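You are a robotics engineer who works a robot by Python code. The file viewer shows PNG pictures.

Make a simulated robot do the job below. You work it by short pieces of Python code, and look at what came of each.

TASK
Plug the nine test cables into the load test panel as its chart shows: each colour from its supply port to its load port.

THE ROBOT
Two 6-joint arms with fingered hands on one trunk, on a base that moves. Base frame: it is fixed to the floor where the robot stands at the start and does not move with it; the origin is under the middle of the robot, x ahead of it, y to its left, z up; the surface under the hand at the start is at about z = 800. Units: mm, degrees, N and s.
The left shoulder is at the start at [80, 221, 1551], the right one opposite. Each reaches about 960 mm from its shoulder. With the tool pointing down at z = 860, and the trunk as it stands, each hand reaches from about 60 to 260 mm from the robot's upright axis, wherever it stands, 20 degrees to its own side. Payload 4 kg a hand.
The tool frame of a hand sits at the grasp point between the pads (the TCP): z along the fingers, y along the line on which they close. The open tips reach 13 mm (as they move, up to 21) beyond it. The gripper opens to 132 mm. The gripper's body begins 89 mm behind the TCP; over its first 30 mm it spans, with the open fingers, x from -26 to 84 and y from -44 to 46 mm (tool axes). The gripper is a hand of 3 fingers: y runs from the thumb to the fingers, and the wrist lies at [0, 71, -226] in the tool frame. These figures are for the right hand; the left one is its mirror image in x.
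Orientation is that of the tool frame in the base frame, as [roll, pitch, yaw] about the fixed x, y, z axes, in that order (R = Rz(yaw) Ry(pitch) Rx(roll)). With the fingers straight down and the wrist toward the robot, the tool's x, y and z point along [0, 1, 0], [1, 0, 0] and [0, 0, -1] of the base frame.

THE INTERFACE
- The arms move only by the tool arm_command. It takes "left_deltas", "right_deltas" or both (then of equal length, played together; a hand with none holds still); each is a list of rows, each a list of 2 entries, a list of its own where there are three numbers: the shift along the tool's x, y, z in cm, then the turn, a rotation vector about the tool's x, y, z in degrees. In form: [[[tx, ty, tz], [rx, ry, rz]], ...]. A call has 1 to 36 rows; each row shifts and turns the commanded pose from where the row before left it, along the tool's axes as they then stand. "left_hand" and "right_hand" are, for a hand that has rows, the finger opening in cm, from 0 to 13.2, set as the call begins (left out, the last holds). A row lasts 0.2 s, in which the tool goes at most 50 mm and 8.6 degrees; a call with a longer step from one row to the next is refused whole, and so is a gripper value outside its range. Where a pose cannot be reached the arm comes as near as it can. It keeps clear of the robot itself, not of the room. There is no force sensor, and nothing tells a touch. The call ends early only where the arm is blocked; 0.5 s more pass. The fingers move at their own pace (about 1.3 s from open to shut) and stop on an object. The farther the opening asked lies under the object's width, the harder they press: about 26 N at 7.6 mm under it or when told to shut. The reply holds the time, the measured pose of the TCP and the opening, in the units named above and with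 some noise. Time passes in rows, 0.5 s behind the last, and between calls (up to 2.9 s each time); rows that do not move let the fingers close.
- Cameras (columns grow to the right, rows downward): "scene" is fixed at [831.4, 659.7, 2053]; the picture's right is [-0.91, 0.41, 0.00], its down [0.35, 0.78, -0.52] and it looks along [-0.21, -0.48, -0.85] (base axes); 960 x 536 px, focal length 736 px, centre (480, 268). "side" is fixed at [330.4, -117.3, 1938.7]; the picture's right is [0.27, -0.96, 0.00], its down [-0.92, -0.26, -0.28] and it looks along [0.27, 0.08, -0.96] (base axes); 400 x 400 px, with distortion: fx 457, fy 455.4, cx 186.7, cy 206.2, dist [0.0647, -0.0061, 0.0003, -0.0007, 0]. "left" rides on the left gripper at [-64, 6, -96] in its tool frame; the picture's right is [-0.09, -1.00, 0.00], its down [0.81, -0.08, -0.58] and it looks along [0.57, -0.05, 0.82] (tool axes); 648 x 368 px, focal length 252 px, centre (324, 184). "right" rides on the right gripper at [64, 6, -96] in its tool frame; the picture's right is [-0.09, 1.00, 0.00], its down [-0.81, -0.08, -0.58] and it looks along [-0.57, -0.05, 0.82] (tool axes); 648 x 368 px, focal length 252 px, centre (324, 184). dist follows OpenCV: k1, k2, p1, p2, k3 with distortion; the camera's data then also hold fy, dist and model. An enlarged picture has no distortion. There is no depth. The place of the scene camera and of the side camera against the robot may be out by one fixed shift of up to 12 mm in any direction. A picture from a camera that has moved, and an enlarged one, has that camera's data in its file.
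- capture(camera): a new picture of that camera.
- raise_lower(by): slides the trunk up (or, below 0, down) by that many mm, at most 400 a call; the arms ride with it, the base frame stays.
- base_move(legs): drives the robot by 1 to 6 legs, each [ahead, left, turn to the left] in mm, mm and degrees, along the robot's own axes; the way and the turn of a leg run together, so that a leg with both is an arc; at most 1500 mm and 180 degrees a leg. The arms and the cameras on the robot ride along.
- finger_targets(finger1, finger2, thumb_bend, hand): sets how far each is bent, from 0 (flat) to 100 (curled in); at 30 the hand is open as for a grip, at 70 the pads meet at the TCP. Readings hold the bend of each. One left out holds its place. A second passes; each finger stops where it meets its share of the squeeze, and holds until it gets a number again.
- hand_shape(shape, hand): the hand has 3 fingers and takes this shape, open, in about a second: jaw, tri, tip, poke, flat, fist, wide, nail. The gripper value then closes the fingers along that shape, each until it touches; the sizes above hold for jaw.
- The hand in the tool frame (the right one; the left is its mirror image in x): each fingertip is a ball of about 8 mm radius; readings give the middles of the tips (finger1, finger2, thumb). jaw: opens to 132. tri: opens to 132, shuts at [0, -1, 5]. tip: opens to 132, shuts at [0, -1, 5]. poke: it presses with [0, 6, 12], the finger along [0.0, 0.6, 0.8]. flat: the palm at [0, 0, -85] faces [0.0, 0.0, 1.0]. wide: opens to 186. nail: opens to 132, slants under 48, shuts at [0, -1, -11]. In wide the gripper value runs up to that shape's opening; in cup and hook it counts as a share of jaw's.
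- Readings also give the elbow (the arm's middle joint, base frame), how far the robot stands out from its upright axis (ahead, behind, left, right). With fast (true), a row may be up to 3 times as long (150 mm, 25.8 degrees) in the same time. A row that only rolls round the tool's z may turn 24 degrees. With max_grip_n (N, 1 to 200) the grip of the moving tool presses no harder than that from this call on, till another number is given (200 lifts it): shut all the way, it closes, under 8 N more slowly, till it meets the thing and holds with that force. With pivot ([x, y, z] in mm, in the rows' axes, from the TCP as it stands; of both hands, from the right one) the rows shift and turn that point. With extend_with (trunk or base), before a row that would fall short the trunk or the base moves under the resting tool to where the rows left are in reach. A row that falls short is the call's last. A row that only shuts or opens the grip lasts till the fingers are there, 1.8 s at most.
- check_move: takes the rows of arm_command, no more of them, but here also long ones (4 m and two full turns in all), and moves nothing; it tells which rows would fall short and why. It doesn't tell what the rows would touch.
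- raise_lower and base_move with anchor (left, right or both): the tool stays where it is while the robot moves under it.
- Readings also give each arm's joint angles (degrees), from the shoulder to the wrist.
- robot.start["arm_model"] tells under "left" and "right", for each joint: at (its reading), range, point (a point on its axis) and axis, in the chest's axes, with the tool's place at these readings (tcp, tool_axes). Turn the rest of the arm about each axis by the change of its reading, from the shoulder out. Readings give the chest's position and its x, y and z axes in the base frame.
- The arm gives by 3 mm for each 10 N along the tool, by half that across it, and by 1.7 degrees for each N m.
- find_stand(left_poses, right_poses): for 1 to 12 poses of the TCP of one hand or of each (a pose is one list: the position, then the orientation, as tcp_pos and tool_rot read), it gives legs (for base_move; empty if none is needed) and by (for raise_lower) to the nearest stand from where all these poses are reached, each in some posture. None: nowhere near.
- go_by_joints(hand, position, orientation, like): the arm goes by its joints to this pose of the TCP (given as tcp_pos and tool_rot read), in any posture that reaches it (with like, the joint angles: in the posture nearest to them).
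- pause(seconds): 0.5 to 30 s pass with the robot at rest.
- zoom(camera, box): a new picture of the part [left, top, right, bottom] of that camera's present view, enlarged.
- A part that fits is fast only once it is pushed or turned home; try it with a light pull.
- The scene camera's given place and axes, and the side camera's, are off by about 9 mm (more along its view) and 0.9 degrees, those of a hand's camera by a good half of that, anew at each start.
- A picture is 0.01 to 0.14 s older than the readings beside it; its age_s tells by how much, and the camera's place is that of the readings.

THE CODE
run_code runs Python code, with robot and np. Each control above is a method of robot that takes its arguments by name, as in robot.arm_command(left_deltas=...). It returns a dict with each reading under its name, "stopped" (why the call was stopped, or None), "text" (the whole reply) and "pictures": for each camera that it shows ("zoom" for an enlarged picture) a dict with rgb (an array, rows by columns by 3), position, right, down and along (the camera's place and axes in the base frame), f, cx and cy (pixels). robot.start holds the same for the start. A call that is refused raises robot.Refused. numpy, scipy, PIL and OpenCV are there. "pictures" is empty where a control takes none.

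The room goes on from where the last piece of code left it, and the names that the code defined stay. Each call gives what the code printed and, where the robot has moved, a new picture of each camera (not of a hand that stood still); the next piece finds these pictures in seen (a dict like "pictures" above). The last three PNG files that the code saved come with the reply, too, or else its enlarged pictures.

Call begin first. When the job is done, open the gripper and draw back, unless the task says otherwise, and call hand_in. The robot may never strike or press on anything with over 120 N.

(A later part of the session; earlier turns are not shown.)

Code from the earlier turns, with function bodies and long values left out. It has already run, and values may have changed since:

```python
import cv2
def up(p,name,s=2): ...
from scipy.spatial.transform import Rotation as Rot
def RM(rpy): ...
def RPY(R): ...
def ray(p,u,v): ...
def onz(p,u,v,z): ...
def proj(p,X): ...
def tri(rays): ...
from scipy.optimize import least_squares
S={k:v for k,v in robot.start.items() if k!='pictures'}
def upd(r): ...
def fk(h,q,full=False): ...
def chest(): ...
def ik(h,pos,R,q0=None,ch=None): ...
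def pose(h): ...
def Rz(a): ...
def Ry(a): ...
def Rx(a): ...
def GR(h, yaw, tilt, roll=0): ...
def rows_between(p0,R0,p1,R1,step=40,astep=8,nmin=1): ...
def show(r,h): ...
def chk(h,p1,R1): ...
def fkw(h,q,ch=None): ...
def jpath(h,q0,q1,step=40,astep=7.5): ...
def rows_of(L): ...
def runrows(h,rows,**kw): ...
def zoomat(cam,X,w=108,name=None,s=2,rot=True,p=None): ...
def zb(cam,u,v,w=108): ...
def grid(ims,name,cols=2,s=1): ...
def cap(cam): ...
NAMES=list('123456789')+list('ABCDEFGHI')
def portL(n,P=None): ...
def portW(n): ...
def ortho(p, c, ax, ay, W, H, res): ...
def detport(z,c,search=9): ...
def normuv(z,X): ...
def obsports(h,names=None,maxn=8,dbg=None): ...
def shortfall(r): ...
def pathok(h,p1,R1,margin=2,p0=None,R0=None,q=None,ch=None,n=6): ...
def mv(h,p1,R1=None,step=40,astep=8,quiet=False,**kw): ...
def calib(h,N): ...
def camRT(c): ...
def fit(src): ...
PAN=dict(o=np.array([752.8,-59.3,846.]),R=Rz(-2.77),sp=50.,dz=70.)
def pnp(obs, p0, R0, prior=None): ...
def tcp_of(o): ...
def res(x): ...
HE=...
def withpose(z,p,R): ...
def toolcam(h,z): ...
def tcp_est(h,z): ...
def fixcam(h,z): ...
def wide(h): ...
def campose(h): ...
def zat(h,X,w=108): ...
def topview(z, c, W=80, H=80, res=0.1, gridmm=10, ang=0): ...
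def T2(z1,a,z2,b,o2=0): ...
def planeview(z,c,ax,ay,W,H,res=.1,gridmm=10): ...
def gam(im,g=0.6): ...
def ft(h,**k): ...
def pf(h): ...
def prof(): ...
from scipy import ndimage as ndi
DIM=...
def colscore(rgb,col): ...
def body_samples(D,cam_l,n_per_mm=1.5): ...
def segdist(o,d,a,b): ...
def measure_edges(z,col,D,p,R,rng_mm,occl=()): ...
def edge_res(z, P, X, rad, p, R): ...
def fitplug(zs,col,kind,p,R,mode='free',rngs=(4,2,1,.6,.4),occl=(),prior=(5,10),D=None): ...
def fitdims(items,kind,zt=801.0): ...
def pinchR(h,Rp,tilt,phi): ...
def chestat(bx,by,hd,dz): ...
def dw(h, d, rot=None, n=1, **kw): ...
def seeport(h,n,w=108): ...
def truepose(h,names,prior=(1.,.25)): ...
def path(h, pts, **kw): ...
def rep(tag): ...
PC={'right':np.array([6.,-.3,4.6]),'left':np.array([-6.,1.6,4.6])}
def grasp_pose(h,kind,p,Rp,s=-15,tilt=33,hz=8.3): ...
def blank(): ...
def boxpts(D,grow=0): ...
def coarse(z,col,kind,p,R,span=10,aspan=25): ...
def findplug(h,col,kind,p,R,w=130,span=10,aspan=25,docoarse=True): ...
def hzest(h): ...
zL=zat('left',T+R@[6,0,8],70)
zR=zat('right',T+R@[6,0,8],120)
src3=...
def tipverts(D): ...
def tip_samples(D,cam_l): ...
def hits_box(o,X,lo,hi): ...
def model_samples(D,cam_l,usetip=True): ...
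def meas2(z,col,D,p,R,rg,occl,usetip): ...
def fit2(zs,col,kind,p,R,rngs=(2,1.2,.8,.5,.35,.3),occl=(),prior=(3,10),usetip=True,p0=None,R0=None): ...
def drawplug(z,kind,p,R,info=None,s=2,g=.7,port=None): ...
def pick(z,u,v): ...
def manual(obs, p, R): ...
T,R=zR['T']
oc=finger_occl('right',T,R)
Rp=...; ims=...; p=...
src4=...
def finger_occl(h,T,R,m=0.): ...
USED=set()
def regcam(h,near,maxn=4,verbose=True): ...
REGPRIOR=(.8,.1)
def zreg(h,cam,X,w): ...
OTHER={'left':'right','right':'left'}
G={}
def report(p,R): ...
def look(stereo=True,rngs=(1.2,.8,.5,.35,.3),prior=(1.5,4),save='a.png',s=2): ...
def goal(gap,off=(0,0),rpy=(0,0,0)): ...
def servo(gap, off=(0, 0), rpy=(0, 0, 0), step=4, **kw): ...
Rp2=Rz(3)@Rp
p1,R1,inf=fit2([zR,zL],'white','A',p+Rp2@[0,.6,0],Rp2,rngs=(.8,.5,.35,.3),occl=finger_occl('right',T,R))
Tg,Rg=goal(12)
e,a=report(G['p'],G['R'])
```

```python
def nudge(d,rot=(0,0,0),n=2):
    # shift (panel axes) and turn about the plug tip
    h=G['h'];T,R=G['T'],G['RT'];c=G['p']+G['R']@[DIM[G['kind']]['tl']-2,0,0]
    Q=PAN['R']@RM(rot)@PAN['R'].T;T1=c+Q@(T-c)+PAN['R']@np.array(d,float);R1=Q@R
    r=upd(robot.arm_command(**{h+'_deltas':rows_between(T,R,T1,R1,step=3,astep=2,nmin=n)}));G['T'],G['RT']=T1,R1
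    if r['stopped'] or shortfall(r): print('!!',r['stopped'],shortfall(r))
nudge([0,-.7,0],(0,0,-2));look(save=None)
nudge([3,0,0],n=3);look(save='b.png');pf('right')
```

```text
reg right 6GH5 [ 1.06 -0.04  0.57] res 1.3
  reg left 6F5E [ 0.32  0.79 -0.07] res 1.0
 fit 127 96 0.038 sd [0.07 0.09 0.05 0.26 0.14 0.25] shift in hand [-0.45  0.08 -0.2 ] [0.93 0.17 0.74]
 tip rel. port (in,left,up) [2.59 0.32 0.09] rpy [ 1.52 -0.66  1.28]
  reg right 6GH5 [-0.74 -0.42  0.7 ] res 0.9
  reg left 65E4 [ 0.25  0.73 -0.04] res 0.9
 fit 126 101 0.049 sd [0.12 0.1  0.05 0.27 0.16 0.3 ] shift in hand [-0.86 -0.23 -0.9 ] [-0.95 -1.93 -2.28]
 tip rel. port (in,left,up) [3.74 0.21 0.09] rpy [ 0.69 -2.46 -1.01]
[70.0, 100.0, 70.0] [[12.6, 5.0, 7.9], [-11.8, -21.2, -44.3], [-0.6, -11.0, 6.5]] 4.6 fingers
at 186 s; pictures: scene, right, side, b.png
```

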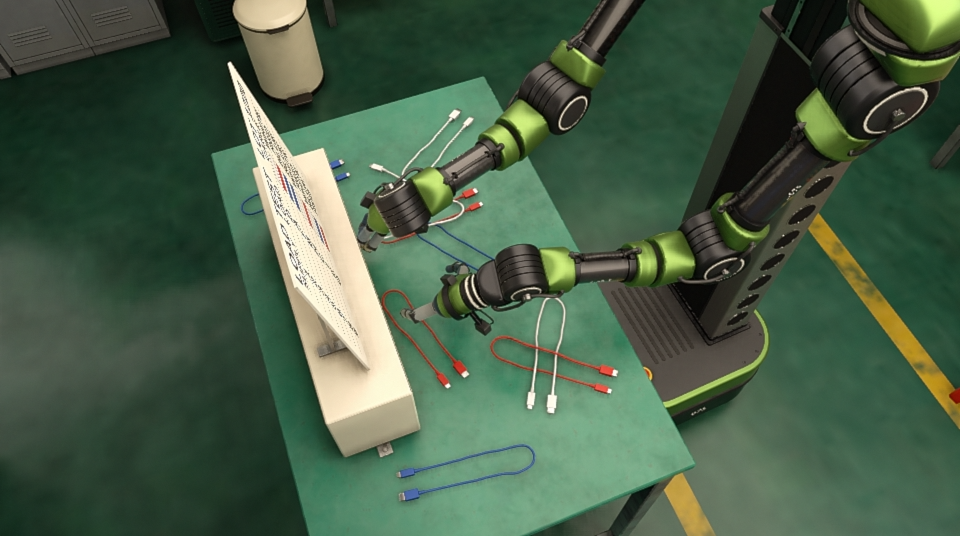

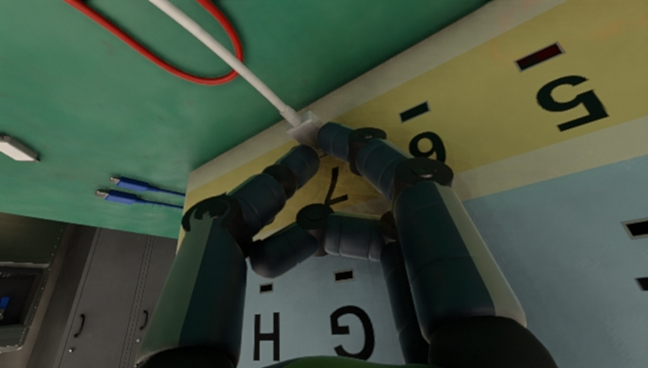

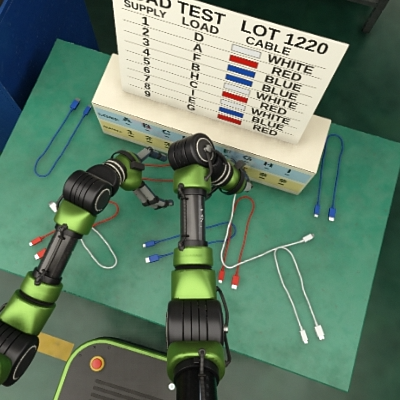

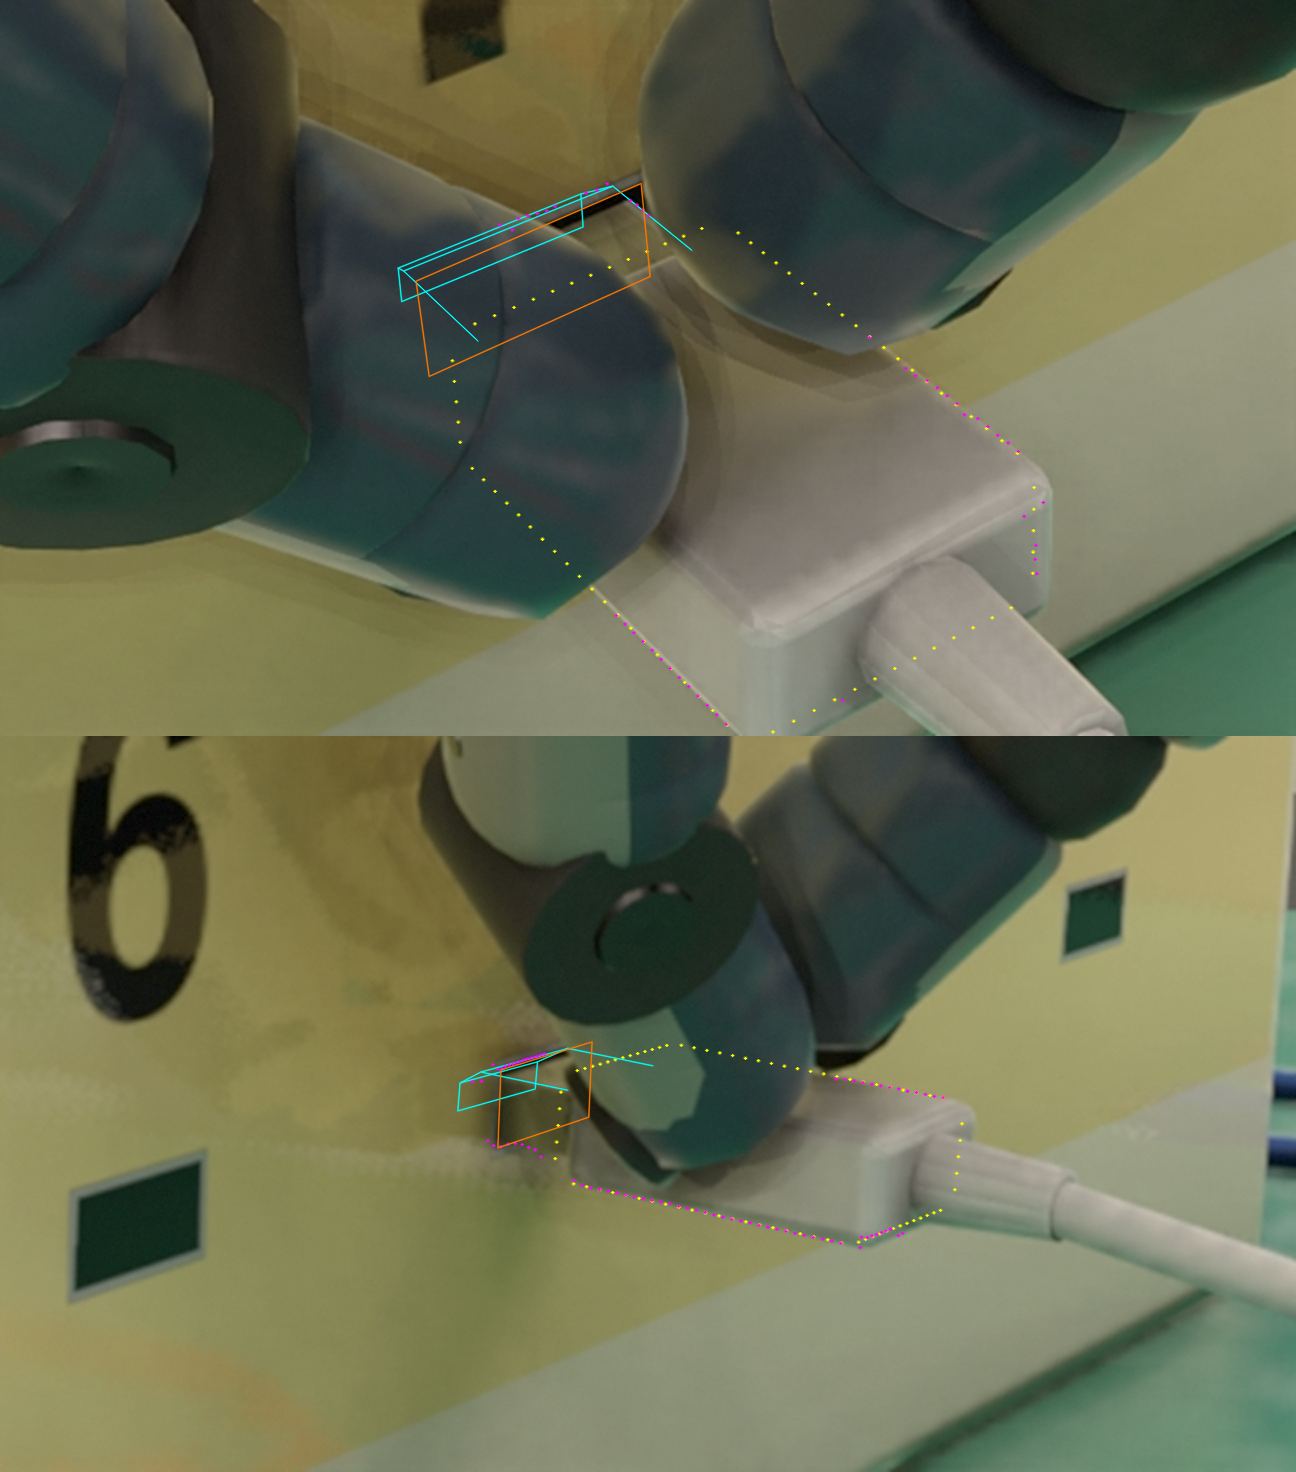

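```python
G['pt']=G['pt']+G['Rt']@[-1.2,0,0]
look(save=None)
ft('right',finger1=72,thumb_bend=72);pf('right')
look(save='b.png',rngs=(2,1.2,.8,.5,.35,.3))
```

```text
reg right 6GH5 [-0.75 -0.43  0.7 ] res 0.9
  reg left 65E4 [ 0.26  0.74 -0.05] res 0.9
 fit 139 121 0.051 sd [0.07 0.09 0.04 0.26 0.13 0.3 ] shift in hand [ 0.01 -0.05 -0.05] [ 0.04  0.19 -0.16]
 tip rel. port (in,left,up) [ 2.55  0.16 -0.04] rpy [ 0.73 -2.27 -1.16]
[71.0, 100.0, 73.0] [[11.3, 6.1, 5.0], [-11.2, -22.1, -43.6], [-0.1, -6.4, 1.5]] 1.6 fingers
  reg right 6G5 [-0.47 -0.26  0.05] res 0.6
  reg left 6F5E [0.41 0.81 0.04] res 1.0
 fit 109 76 0.045 sd [0.11 0.13 0.09 0.46 0.22 0.41] shift in hand [-4.66  2.84  2.21] [11.08 -4.49 -0.4 ]
 tip rel. port (in,left,up) [-0.7   1.78  2.72] rpy [11.87 -6.91 -2.11]
at 187 s; pictures: scene, right, side, b.png
```

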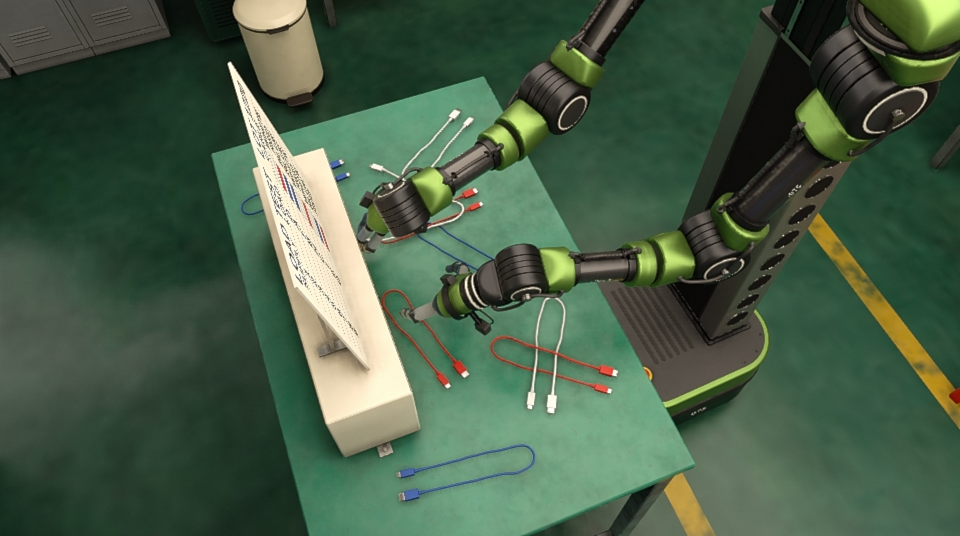

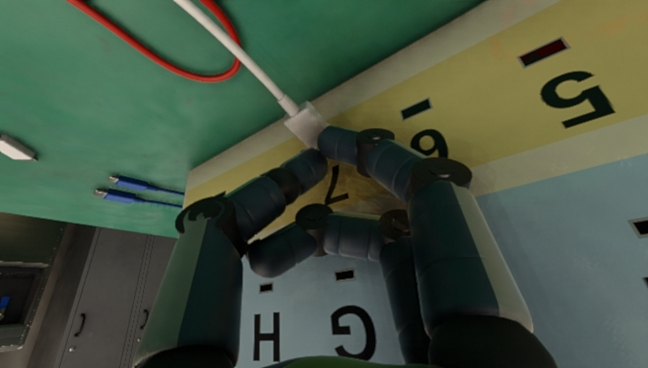

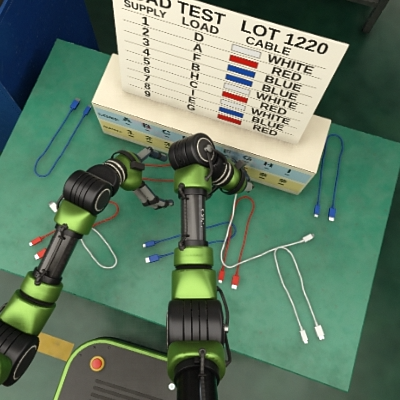

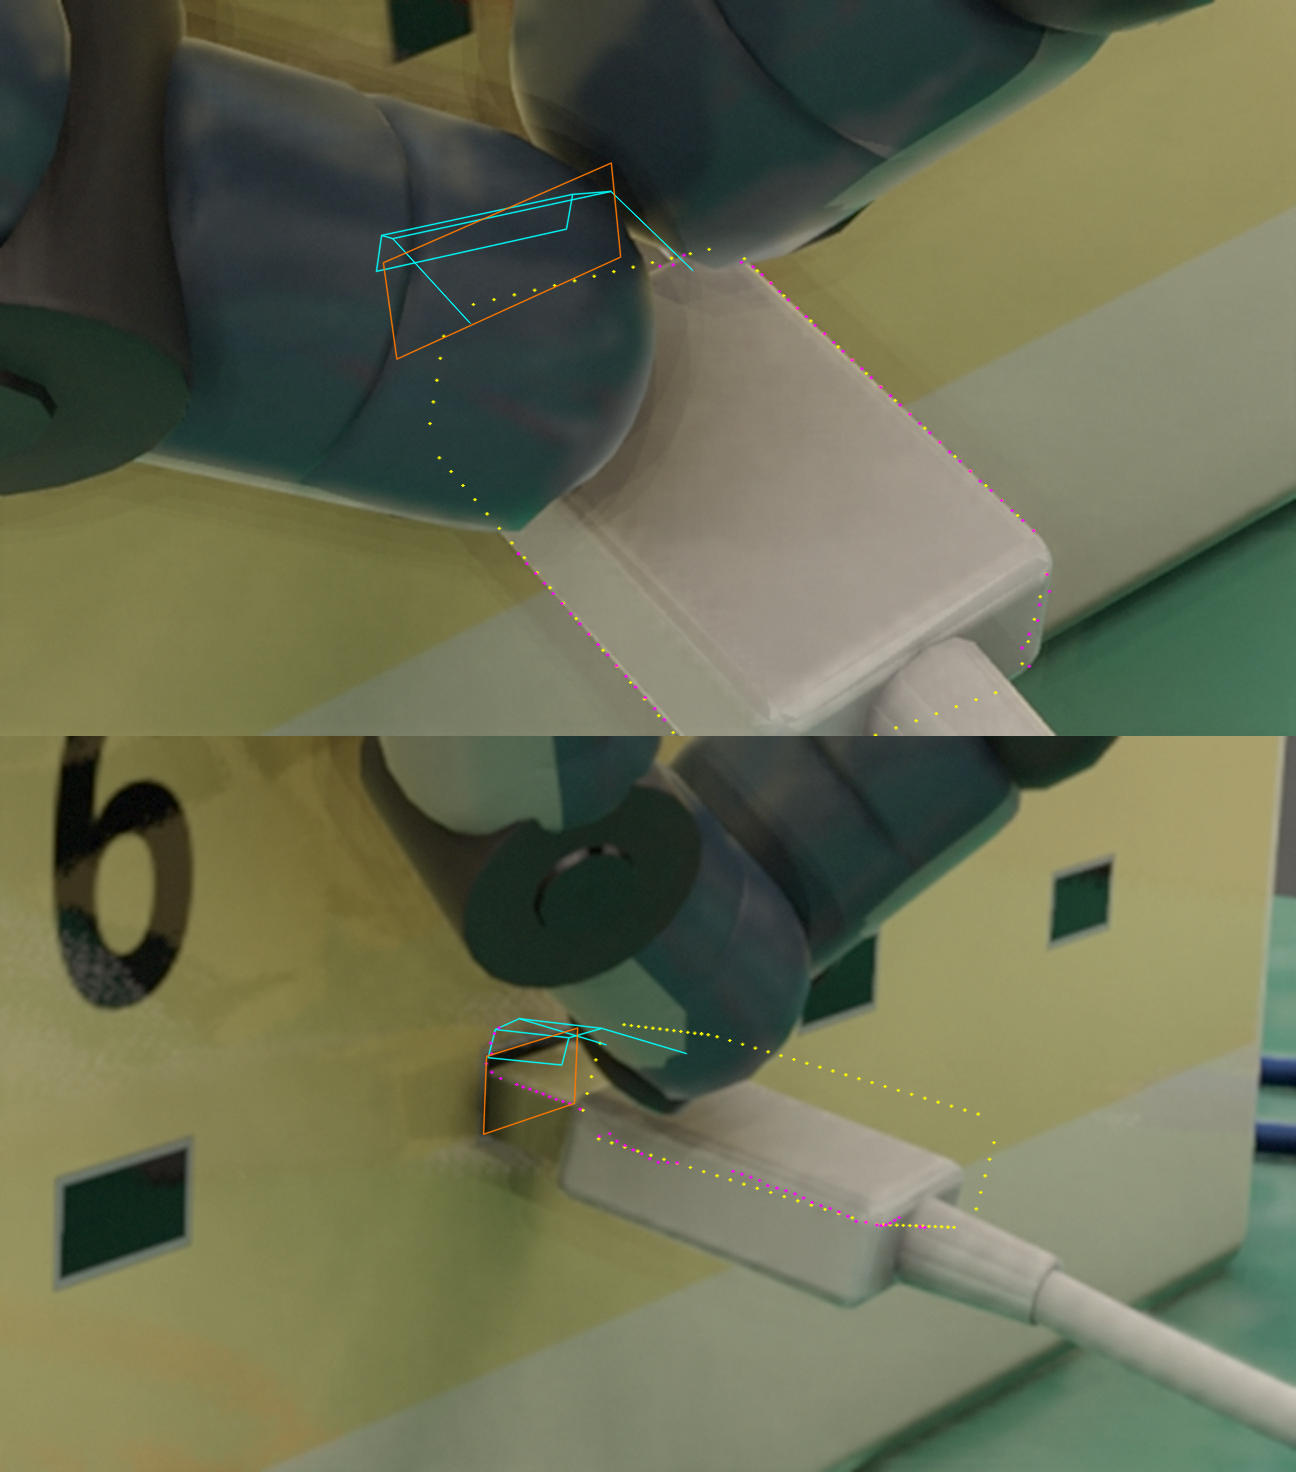

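```python
dw('right',[-4,0,6],n=3)
ft('right',finger1=62,thumb_bend=62);pf('right')
def refit(p,R,**k):
    T,RT=pose(G['h']);G['pt'],G['Rt']=RT.T@(p-T),RT.T@R;look(**k)
def inport(depth,pitch,yaw=0):
    R=PAN['R']@RM([0,pitch,yaw]);return portW(G['port'])-R@[DIM[G['kind']]['tl']-depth,0,0],R
refit(*inport(2.5,-12),rngs=(2,1.2,.8,.5,.35,.3),save='b.png')
```

```text
[62.0, 100.0, 62.0] [[11.7, 21.1, 5.4], [-11.2, -22.1, -43.6], [0.0, -22.2, 4.7]] 29.6 fingers
  reg right 65 [ 0.28  0.64 -0.6 ] res 0.8
  reg left 865E [0.27 0.71 0.04] res 0.9
 fit 246 202 0.047 sd [0.05 0.04 0.03 0.19 0.14 0.2 ] shift in hand [-1.23 -0.45  0.17] [-0.81 -0.51  1.88]
 tip rel. port (in,left,up) [2.36 0.25 0.07] rpy [ -1.31 -12.49   2.02]
at 189 s; pictures: scene, right, side, b.png
```

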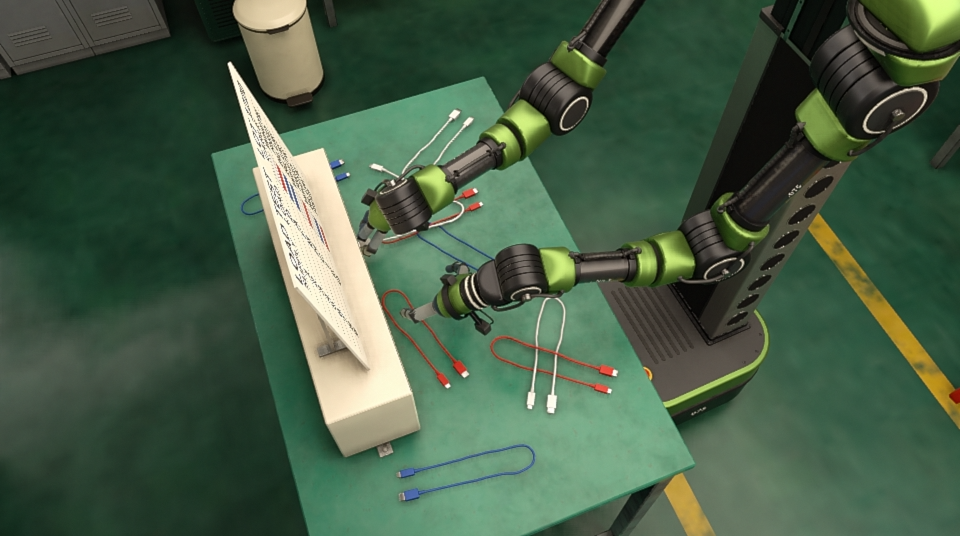

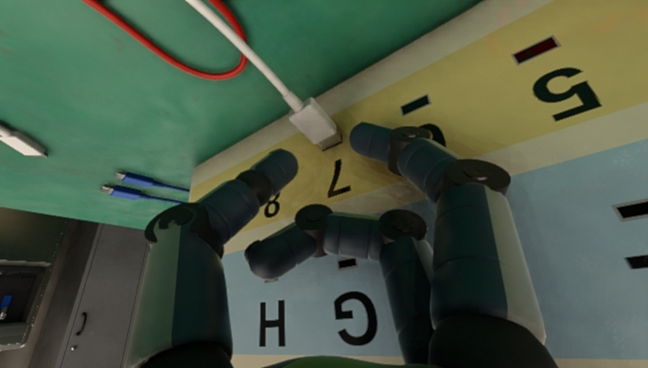

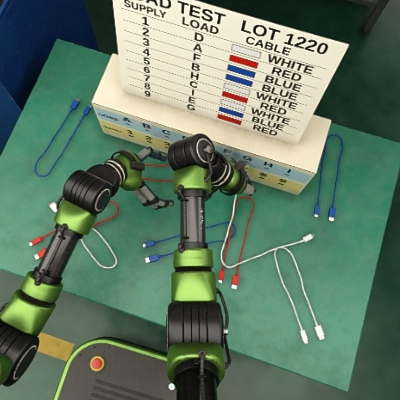

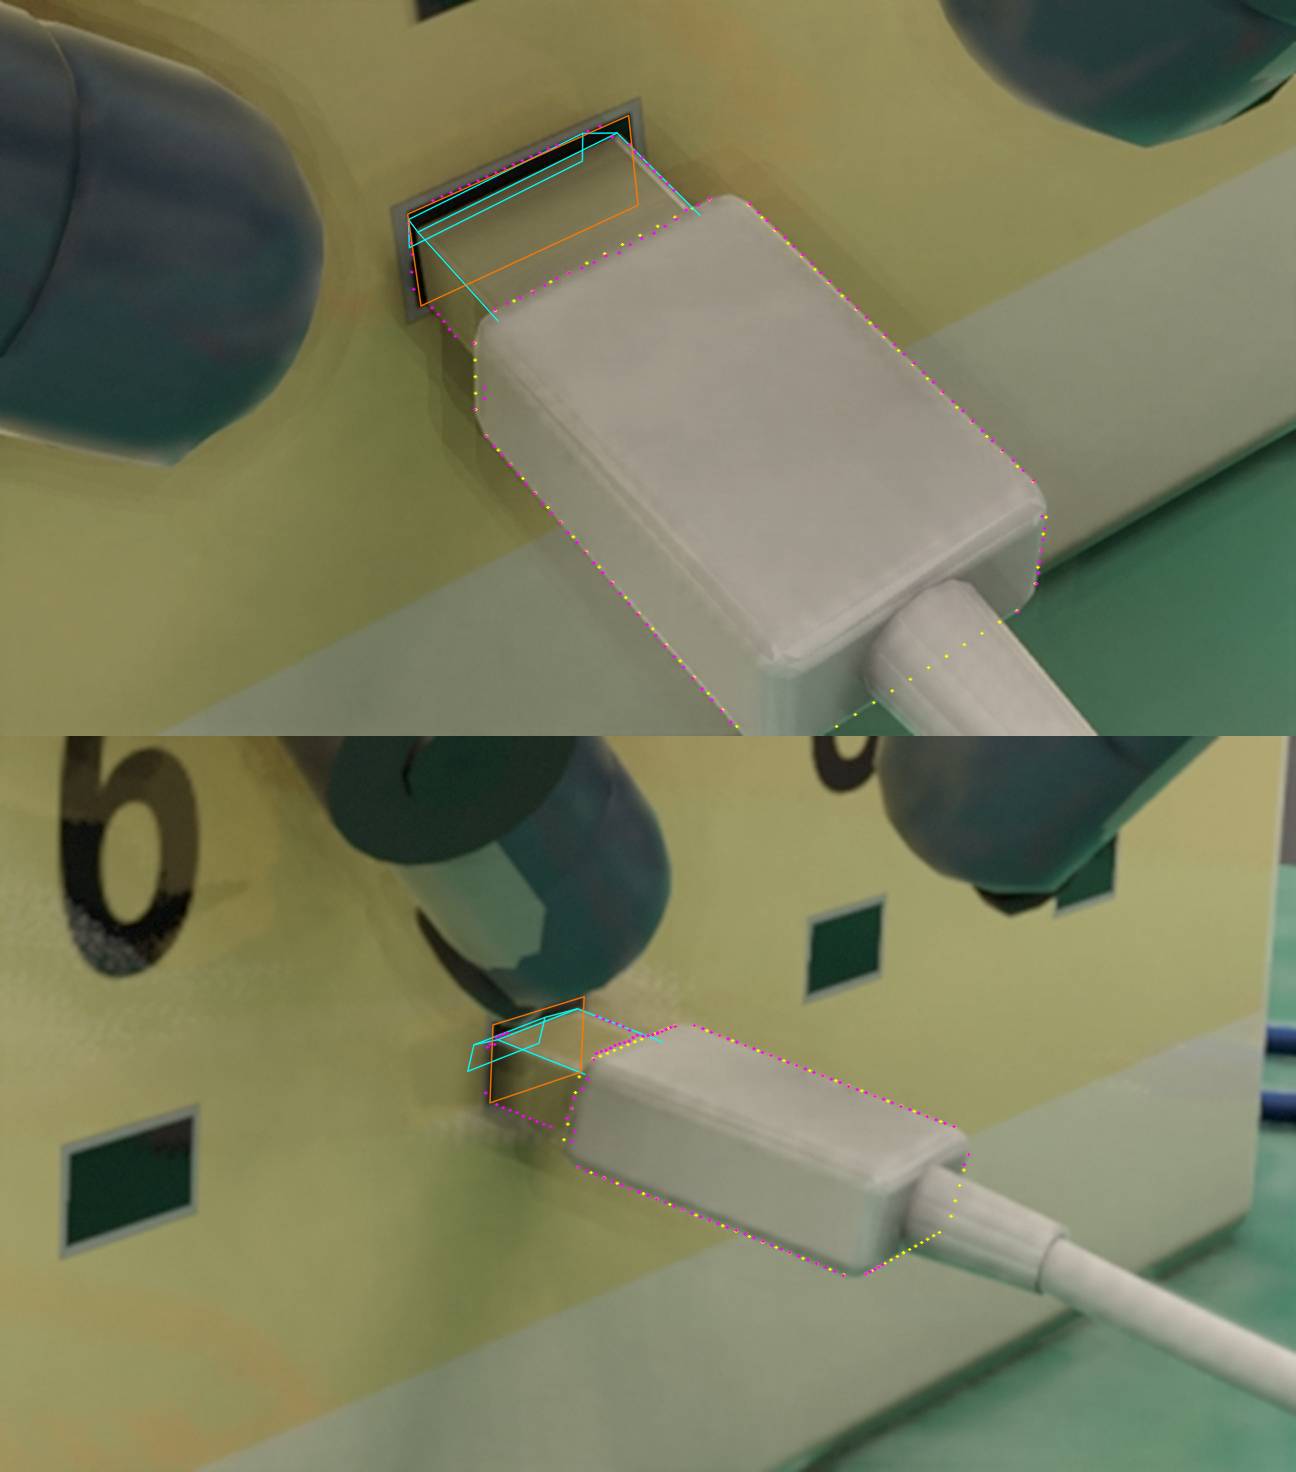

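```python
def rel(h,T1,R1,step=4,astep=3,**kw):
    r=upd(robot.arm_command(**{h+'_deltas':rows_between(G['T'],G['RT'],np.array(T1,float),R1,step=step,astep=astep)},**kw));G['T'],G['RT']=np.array(T1,float),R1
    if r['stopped'] or shortfall(r): print('!!',r['stopped'],shortfall(r))
def keep(**k):
    # look, assuming that the plug stayed where it was in the room
    p,R=G['p'],G['R'];G['pt'],G['Rt']=G['RT'].T@(p-G['T']),G['RT'].T@R;look(**k)
def tipsrel():
    h=G['h'];o=np.array([0,1.9 if h=='left' else 0,0])
    print(' tips in plug frame',[G['Rt'].T@(np.array(t)+o-G['pt']) for t in S[h+'_fingertips'] if t[2]>-8],S[h+'_bend'])
Rg=pinchR('right',G['R'],31,23);Tg=G['p']+G['R']@[-17,0,-1.2]-Rg@PC['right']
print(pathok('right',Tg,Rg))
rel('right',Tg+[-3,0,8],Rg);rel('right',Tg,Rg)
keep(save=None,rngs=(2,1.2,.8,.5,.35,.3));tipsrel()
Tg=G['p']+G['R']@[-17,0,-1.2]-Rg@PC['right'];print(Tg-G['T']);
if np.linalg.norm(Tg-G['T'])>.8: rel('right',Tg,Rg)
ft('right',finger1=68,thumb_bend=68);pf('right')
keep(save='b.png',rngs=(2,1.2,.8,.5,.35,.3));tipsrel()
```

```text
(True, array([-14.44,  23.89,   0.  ,  72.97, -42.85, -85.24, -38.19]))
  reg right H5E [ 0.87  0.4  -0.44] res 1.1
  reg left 6GFH [ 0.18  0.6  -0.  ] res 0.8
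 fit 134 130 0.035 sd [0.16 0.05 0.04 0.38 0.24 0.19] shift in hand [-0.71 -0.07 -0.05] [0.28 0.39 0.1 ]
 tip rel. port (in,left,up) [2.11 0.23 0.1 ] rpy [ -1.03 -12.53   1.84]
 tips in plug frame [array([-13.17,  22.02,  -0.43]), array([-18.87, -22.41,  -2.82])] [62.0, 100.0, 62.0]
[-0.65 -0.07 -0.1 ]
[67.0, 100.0, 69.0] [[12.0, 13.0, 5.6], [-11.2, -22.1, -43.6], [0.2, -12.6, 4.7]] 13.5 fingers
  reg right H5E [ 0.89  0.3  -0.54] res 1.1
  reg left 6GFH [0.14 0.68 0.02] res 0.8
 fit 103 82 0.041 sd [0.11 0.06 0.04 0.55 0.39 0.48] shift in hand [ 0.48  0.26 -0.18] [-1.52 -0.45  0.72]
 tip rel. port (in,left,up) [2.45 0.1  0.01] rpy [ -2.71 -12.95   2.58]
 tips in plug frame [array([-16.33,  14.67,  -1.66]), array([-16.46, -13.53,  -1.05])] [67.0, 100.0, 69.0]
at 194 s; pictures: scene, right, side, b.png
```

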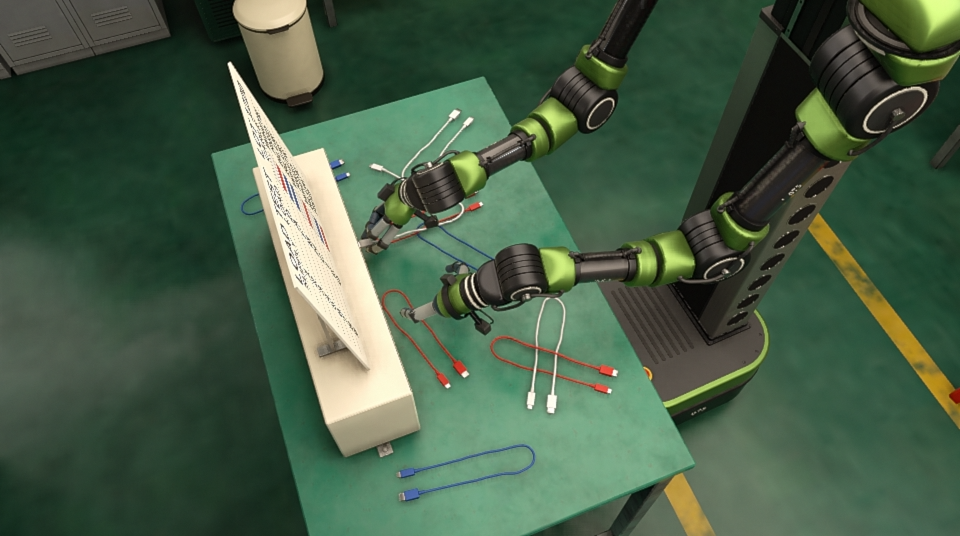

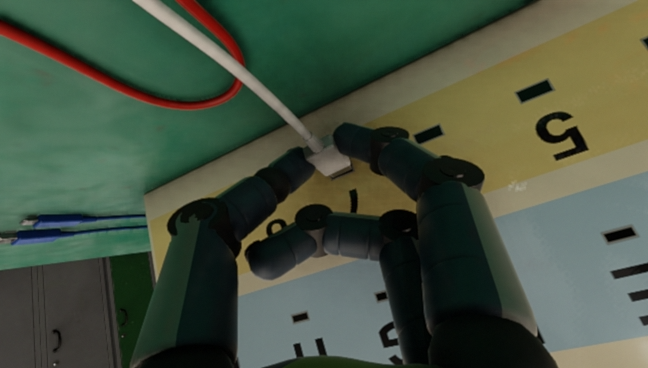

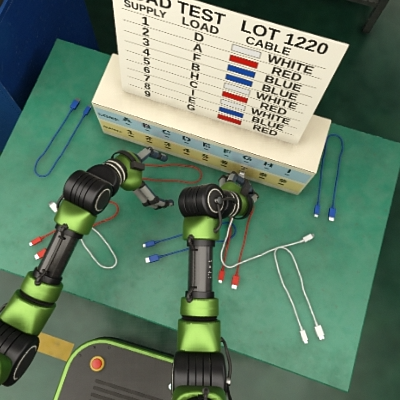

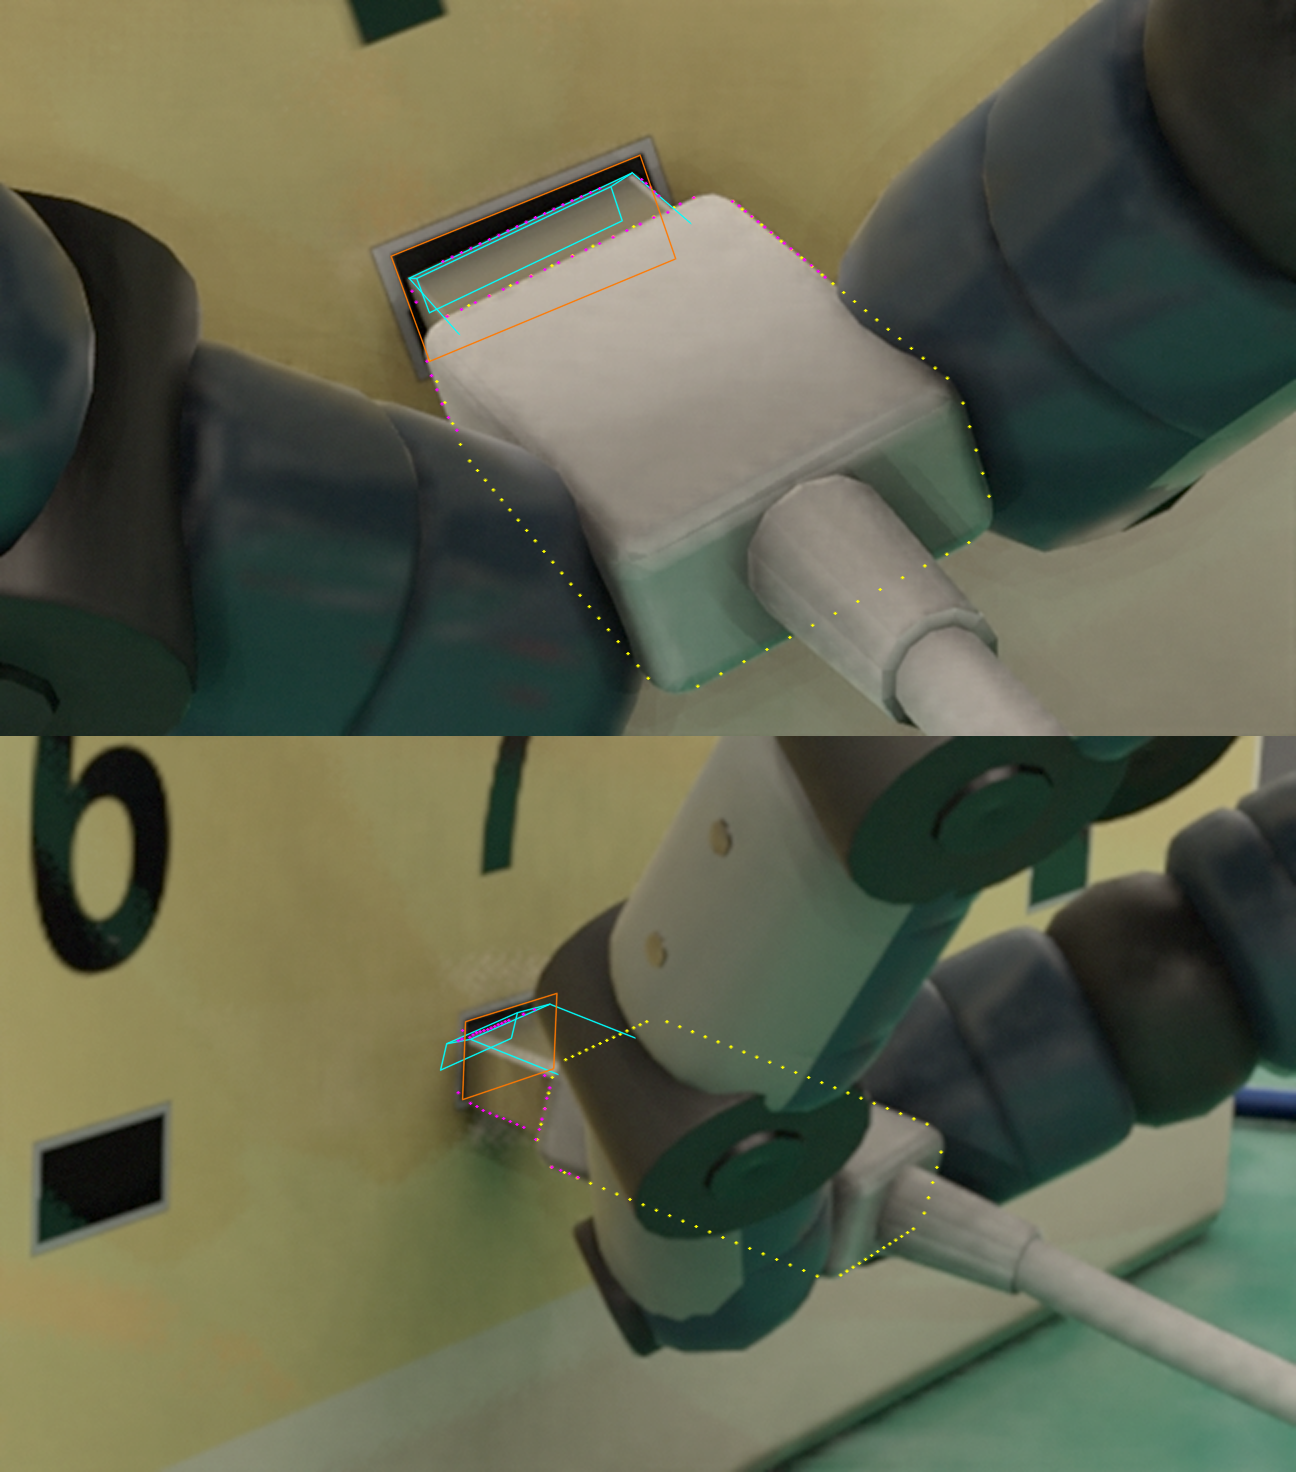

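```python
servo(-2.2,step=2);look(save=None);tipsrel()
ft('right',finger1=71,thumb_bend=71);pf('right')
look(save='b.png',rngs=(2,1.2,.8,.5,.35,.3));tipsrel()
```

```text
reg right H5 [-0.15 -0.24  0.18] res 0.3
  reg left 6GF5 [ 0.14  0.62 -0.01] res 0.8
 fit 116 87 0.045 sd [0.1  0.06 0.06 0.5  0.37 0.34] shift in hand [-0.02 -0.2  -0.01] [-0.2   0.07 -0.82]
 tip rel. port (in,left,up) [1.61 0.51 0.05] rpy [-0.2  -0.03 -1.  ]
 tips in plug frame [array([-16.52,  14.64,  -1.61]), array([-16.25, -13.56,  -1.11])] [67.0, 100.0, 69.0]
[62.0, 100.0, 70.0] [[12.5, 18.9, 9.2], [-12.4, -20.7, -44.5], [-0.3, -5.4, 3.3]] 12.7 fingers
  reg right H5 [-0.44 -0.2   0.9 ] res 1.1
  reg left 6GF5 [ 0.41 -0.72  0.18] res 0.9
 fit 60 47 0.028 sd [0.17 0.15 0.09 0.59 0.38 0.49] shift in hand [1.04 1.64 0.86] [-4.92  3.54  0.94]
 tip rel. port (in,left,up) [ 0.6  -0.01  0.6 ] rpy [-5.17  3.77 -0.3 ]
 tips in plug frame [array([-13.56,  19.26,  -3.7 ]), array([-15.36,  -8.61,  -0.62])] [62.0, 100.0, 70.0]
at 196 s; pictures: scene, right, side, b.png
```

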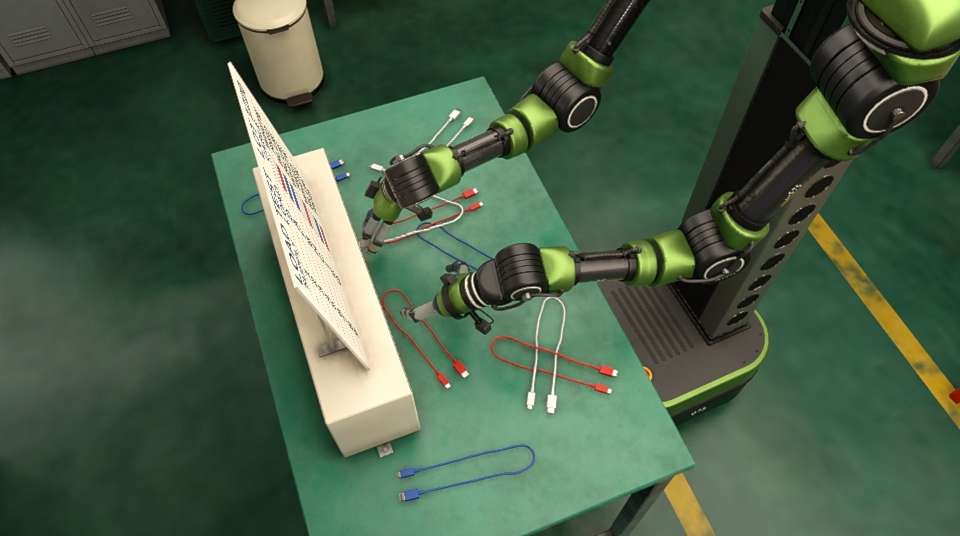

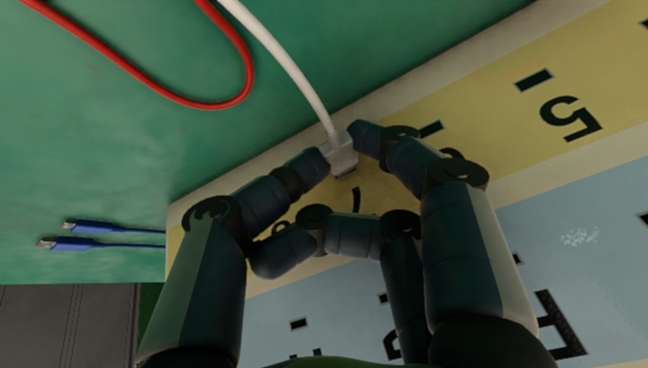

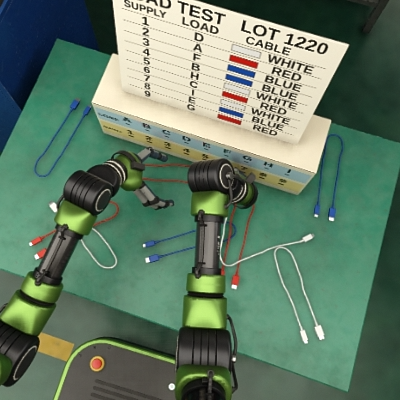

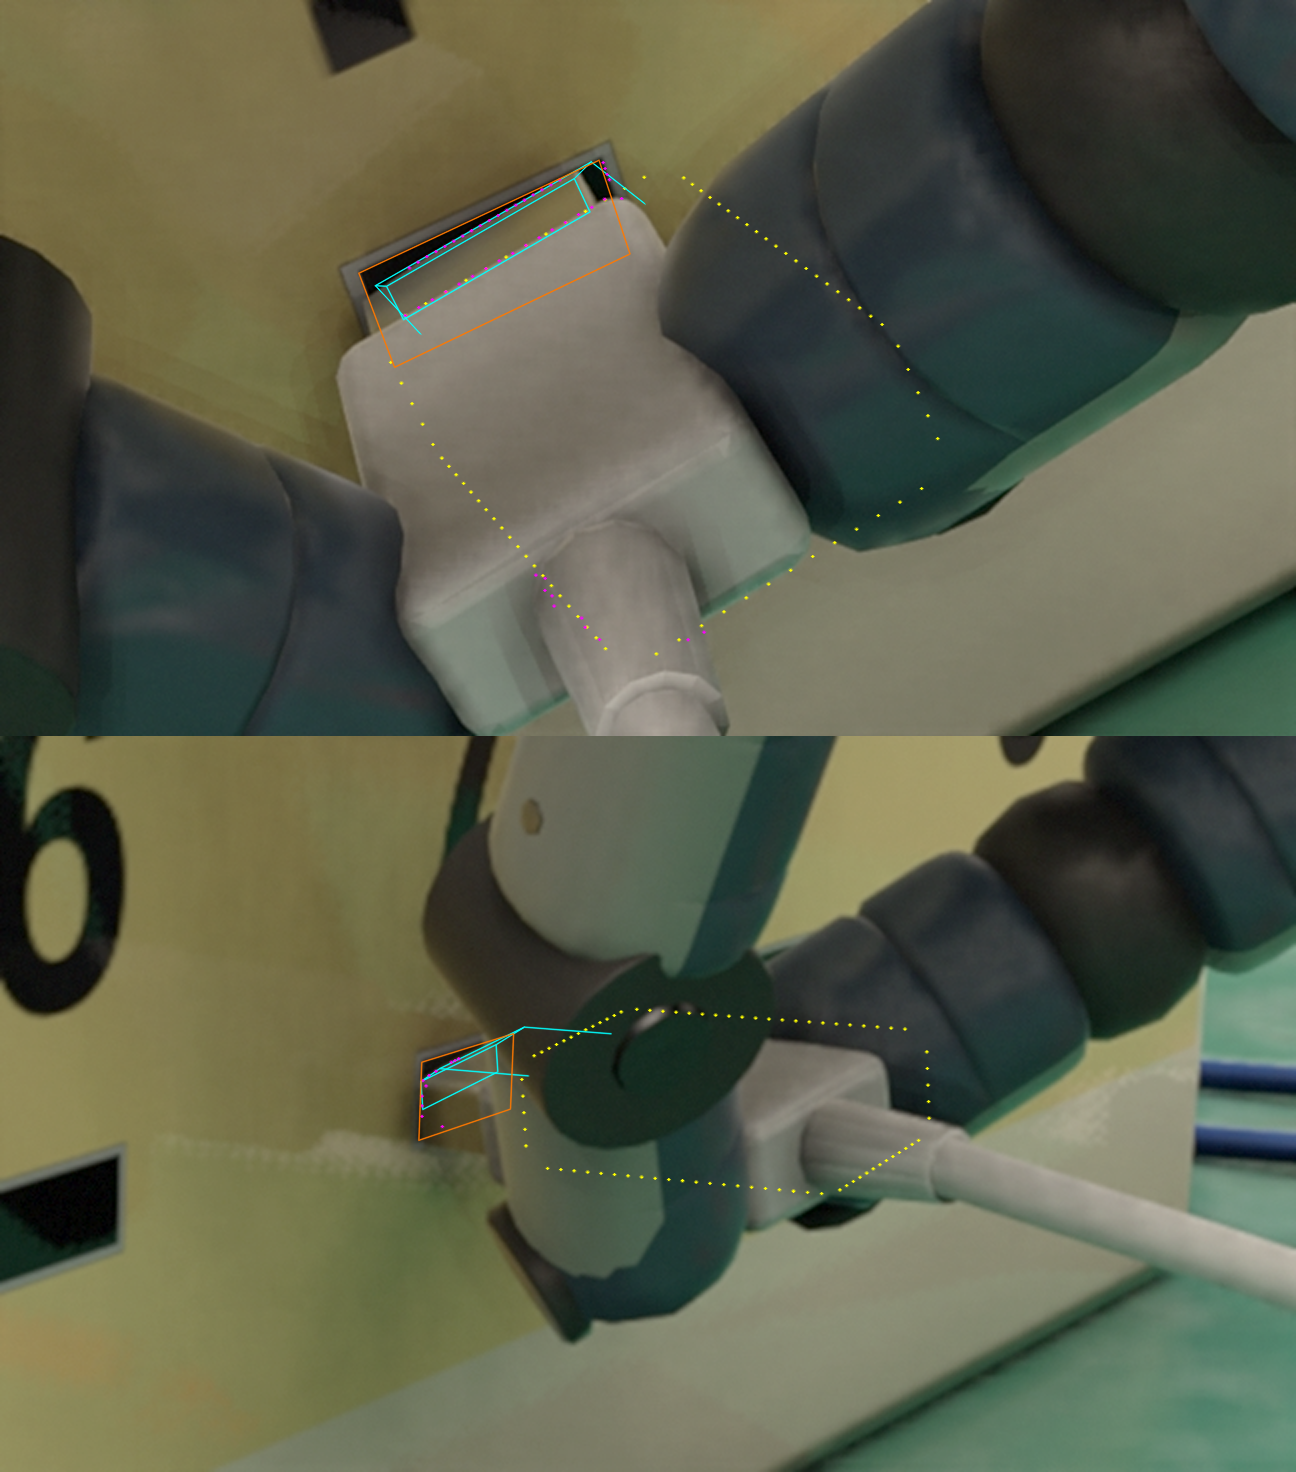

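```python
def tipsmid(h):
    o=np.array([0,1.9 if h=='left' else 0,0]);t=[np.array(x)+o for x in S[h+'_fingertips'] if x[2]>-8];return (t[0]+t[-1])/2
def aim(depth,s_z=-1.):
    c=G['T']+G['RT']@tipsmid(G['h']);d=PAN['R'].T@(portW(G['port'])-c+[0,0,s_z])
    return inport(depth,-np.degrees(np.arctan2(d[2],d[0])),np.degrees(np.arctan2(d[1],d[0])))
p,R=aim(3);print(RPY(PAN['R'].T@R))
G['p'],G['R']=p,R@Rx(-4);keep(save='b.png',rngs=(2,1.2,.8,.5,.35,.3));tipsrel()
```

```text
[ -0.     1.28 -12.82]
  reg right H5 [-0.44 -0.2   0.9 ] res 1.1
  reg left 6GF5 [ 0.43 -0.73  0.15] res 0.9
 fit 93 71 0.042 sd [0.14 0.06 0.08 0.56 0.19 0.39] shift in hand [-1.74  0.19  0.48] [-7.8   1.94  1.34]
 tip rel. port (in,left,up) [1.31 0.09 0.11] rpy [-11.76   3.38 -11.77]
 tips in plug frame [array([-17.58,  14.41,  -2.12]), array([-13.86, -13.43,  -1.87])] [62.0, 100.0, 70.0]
at 196 s; pictures: b.png
```

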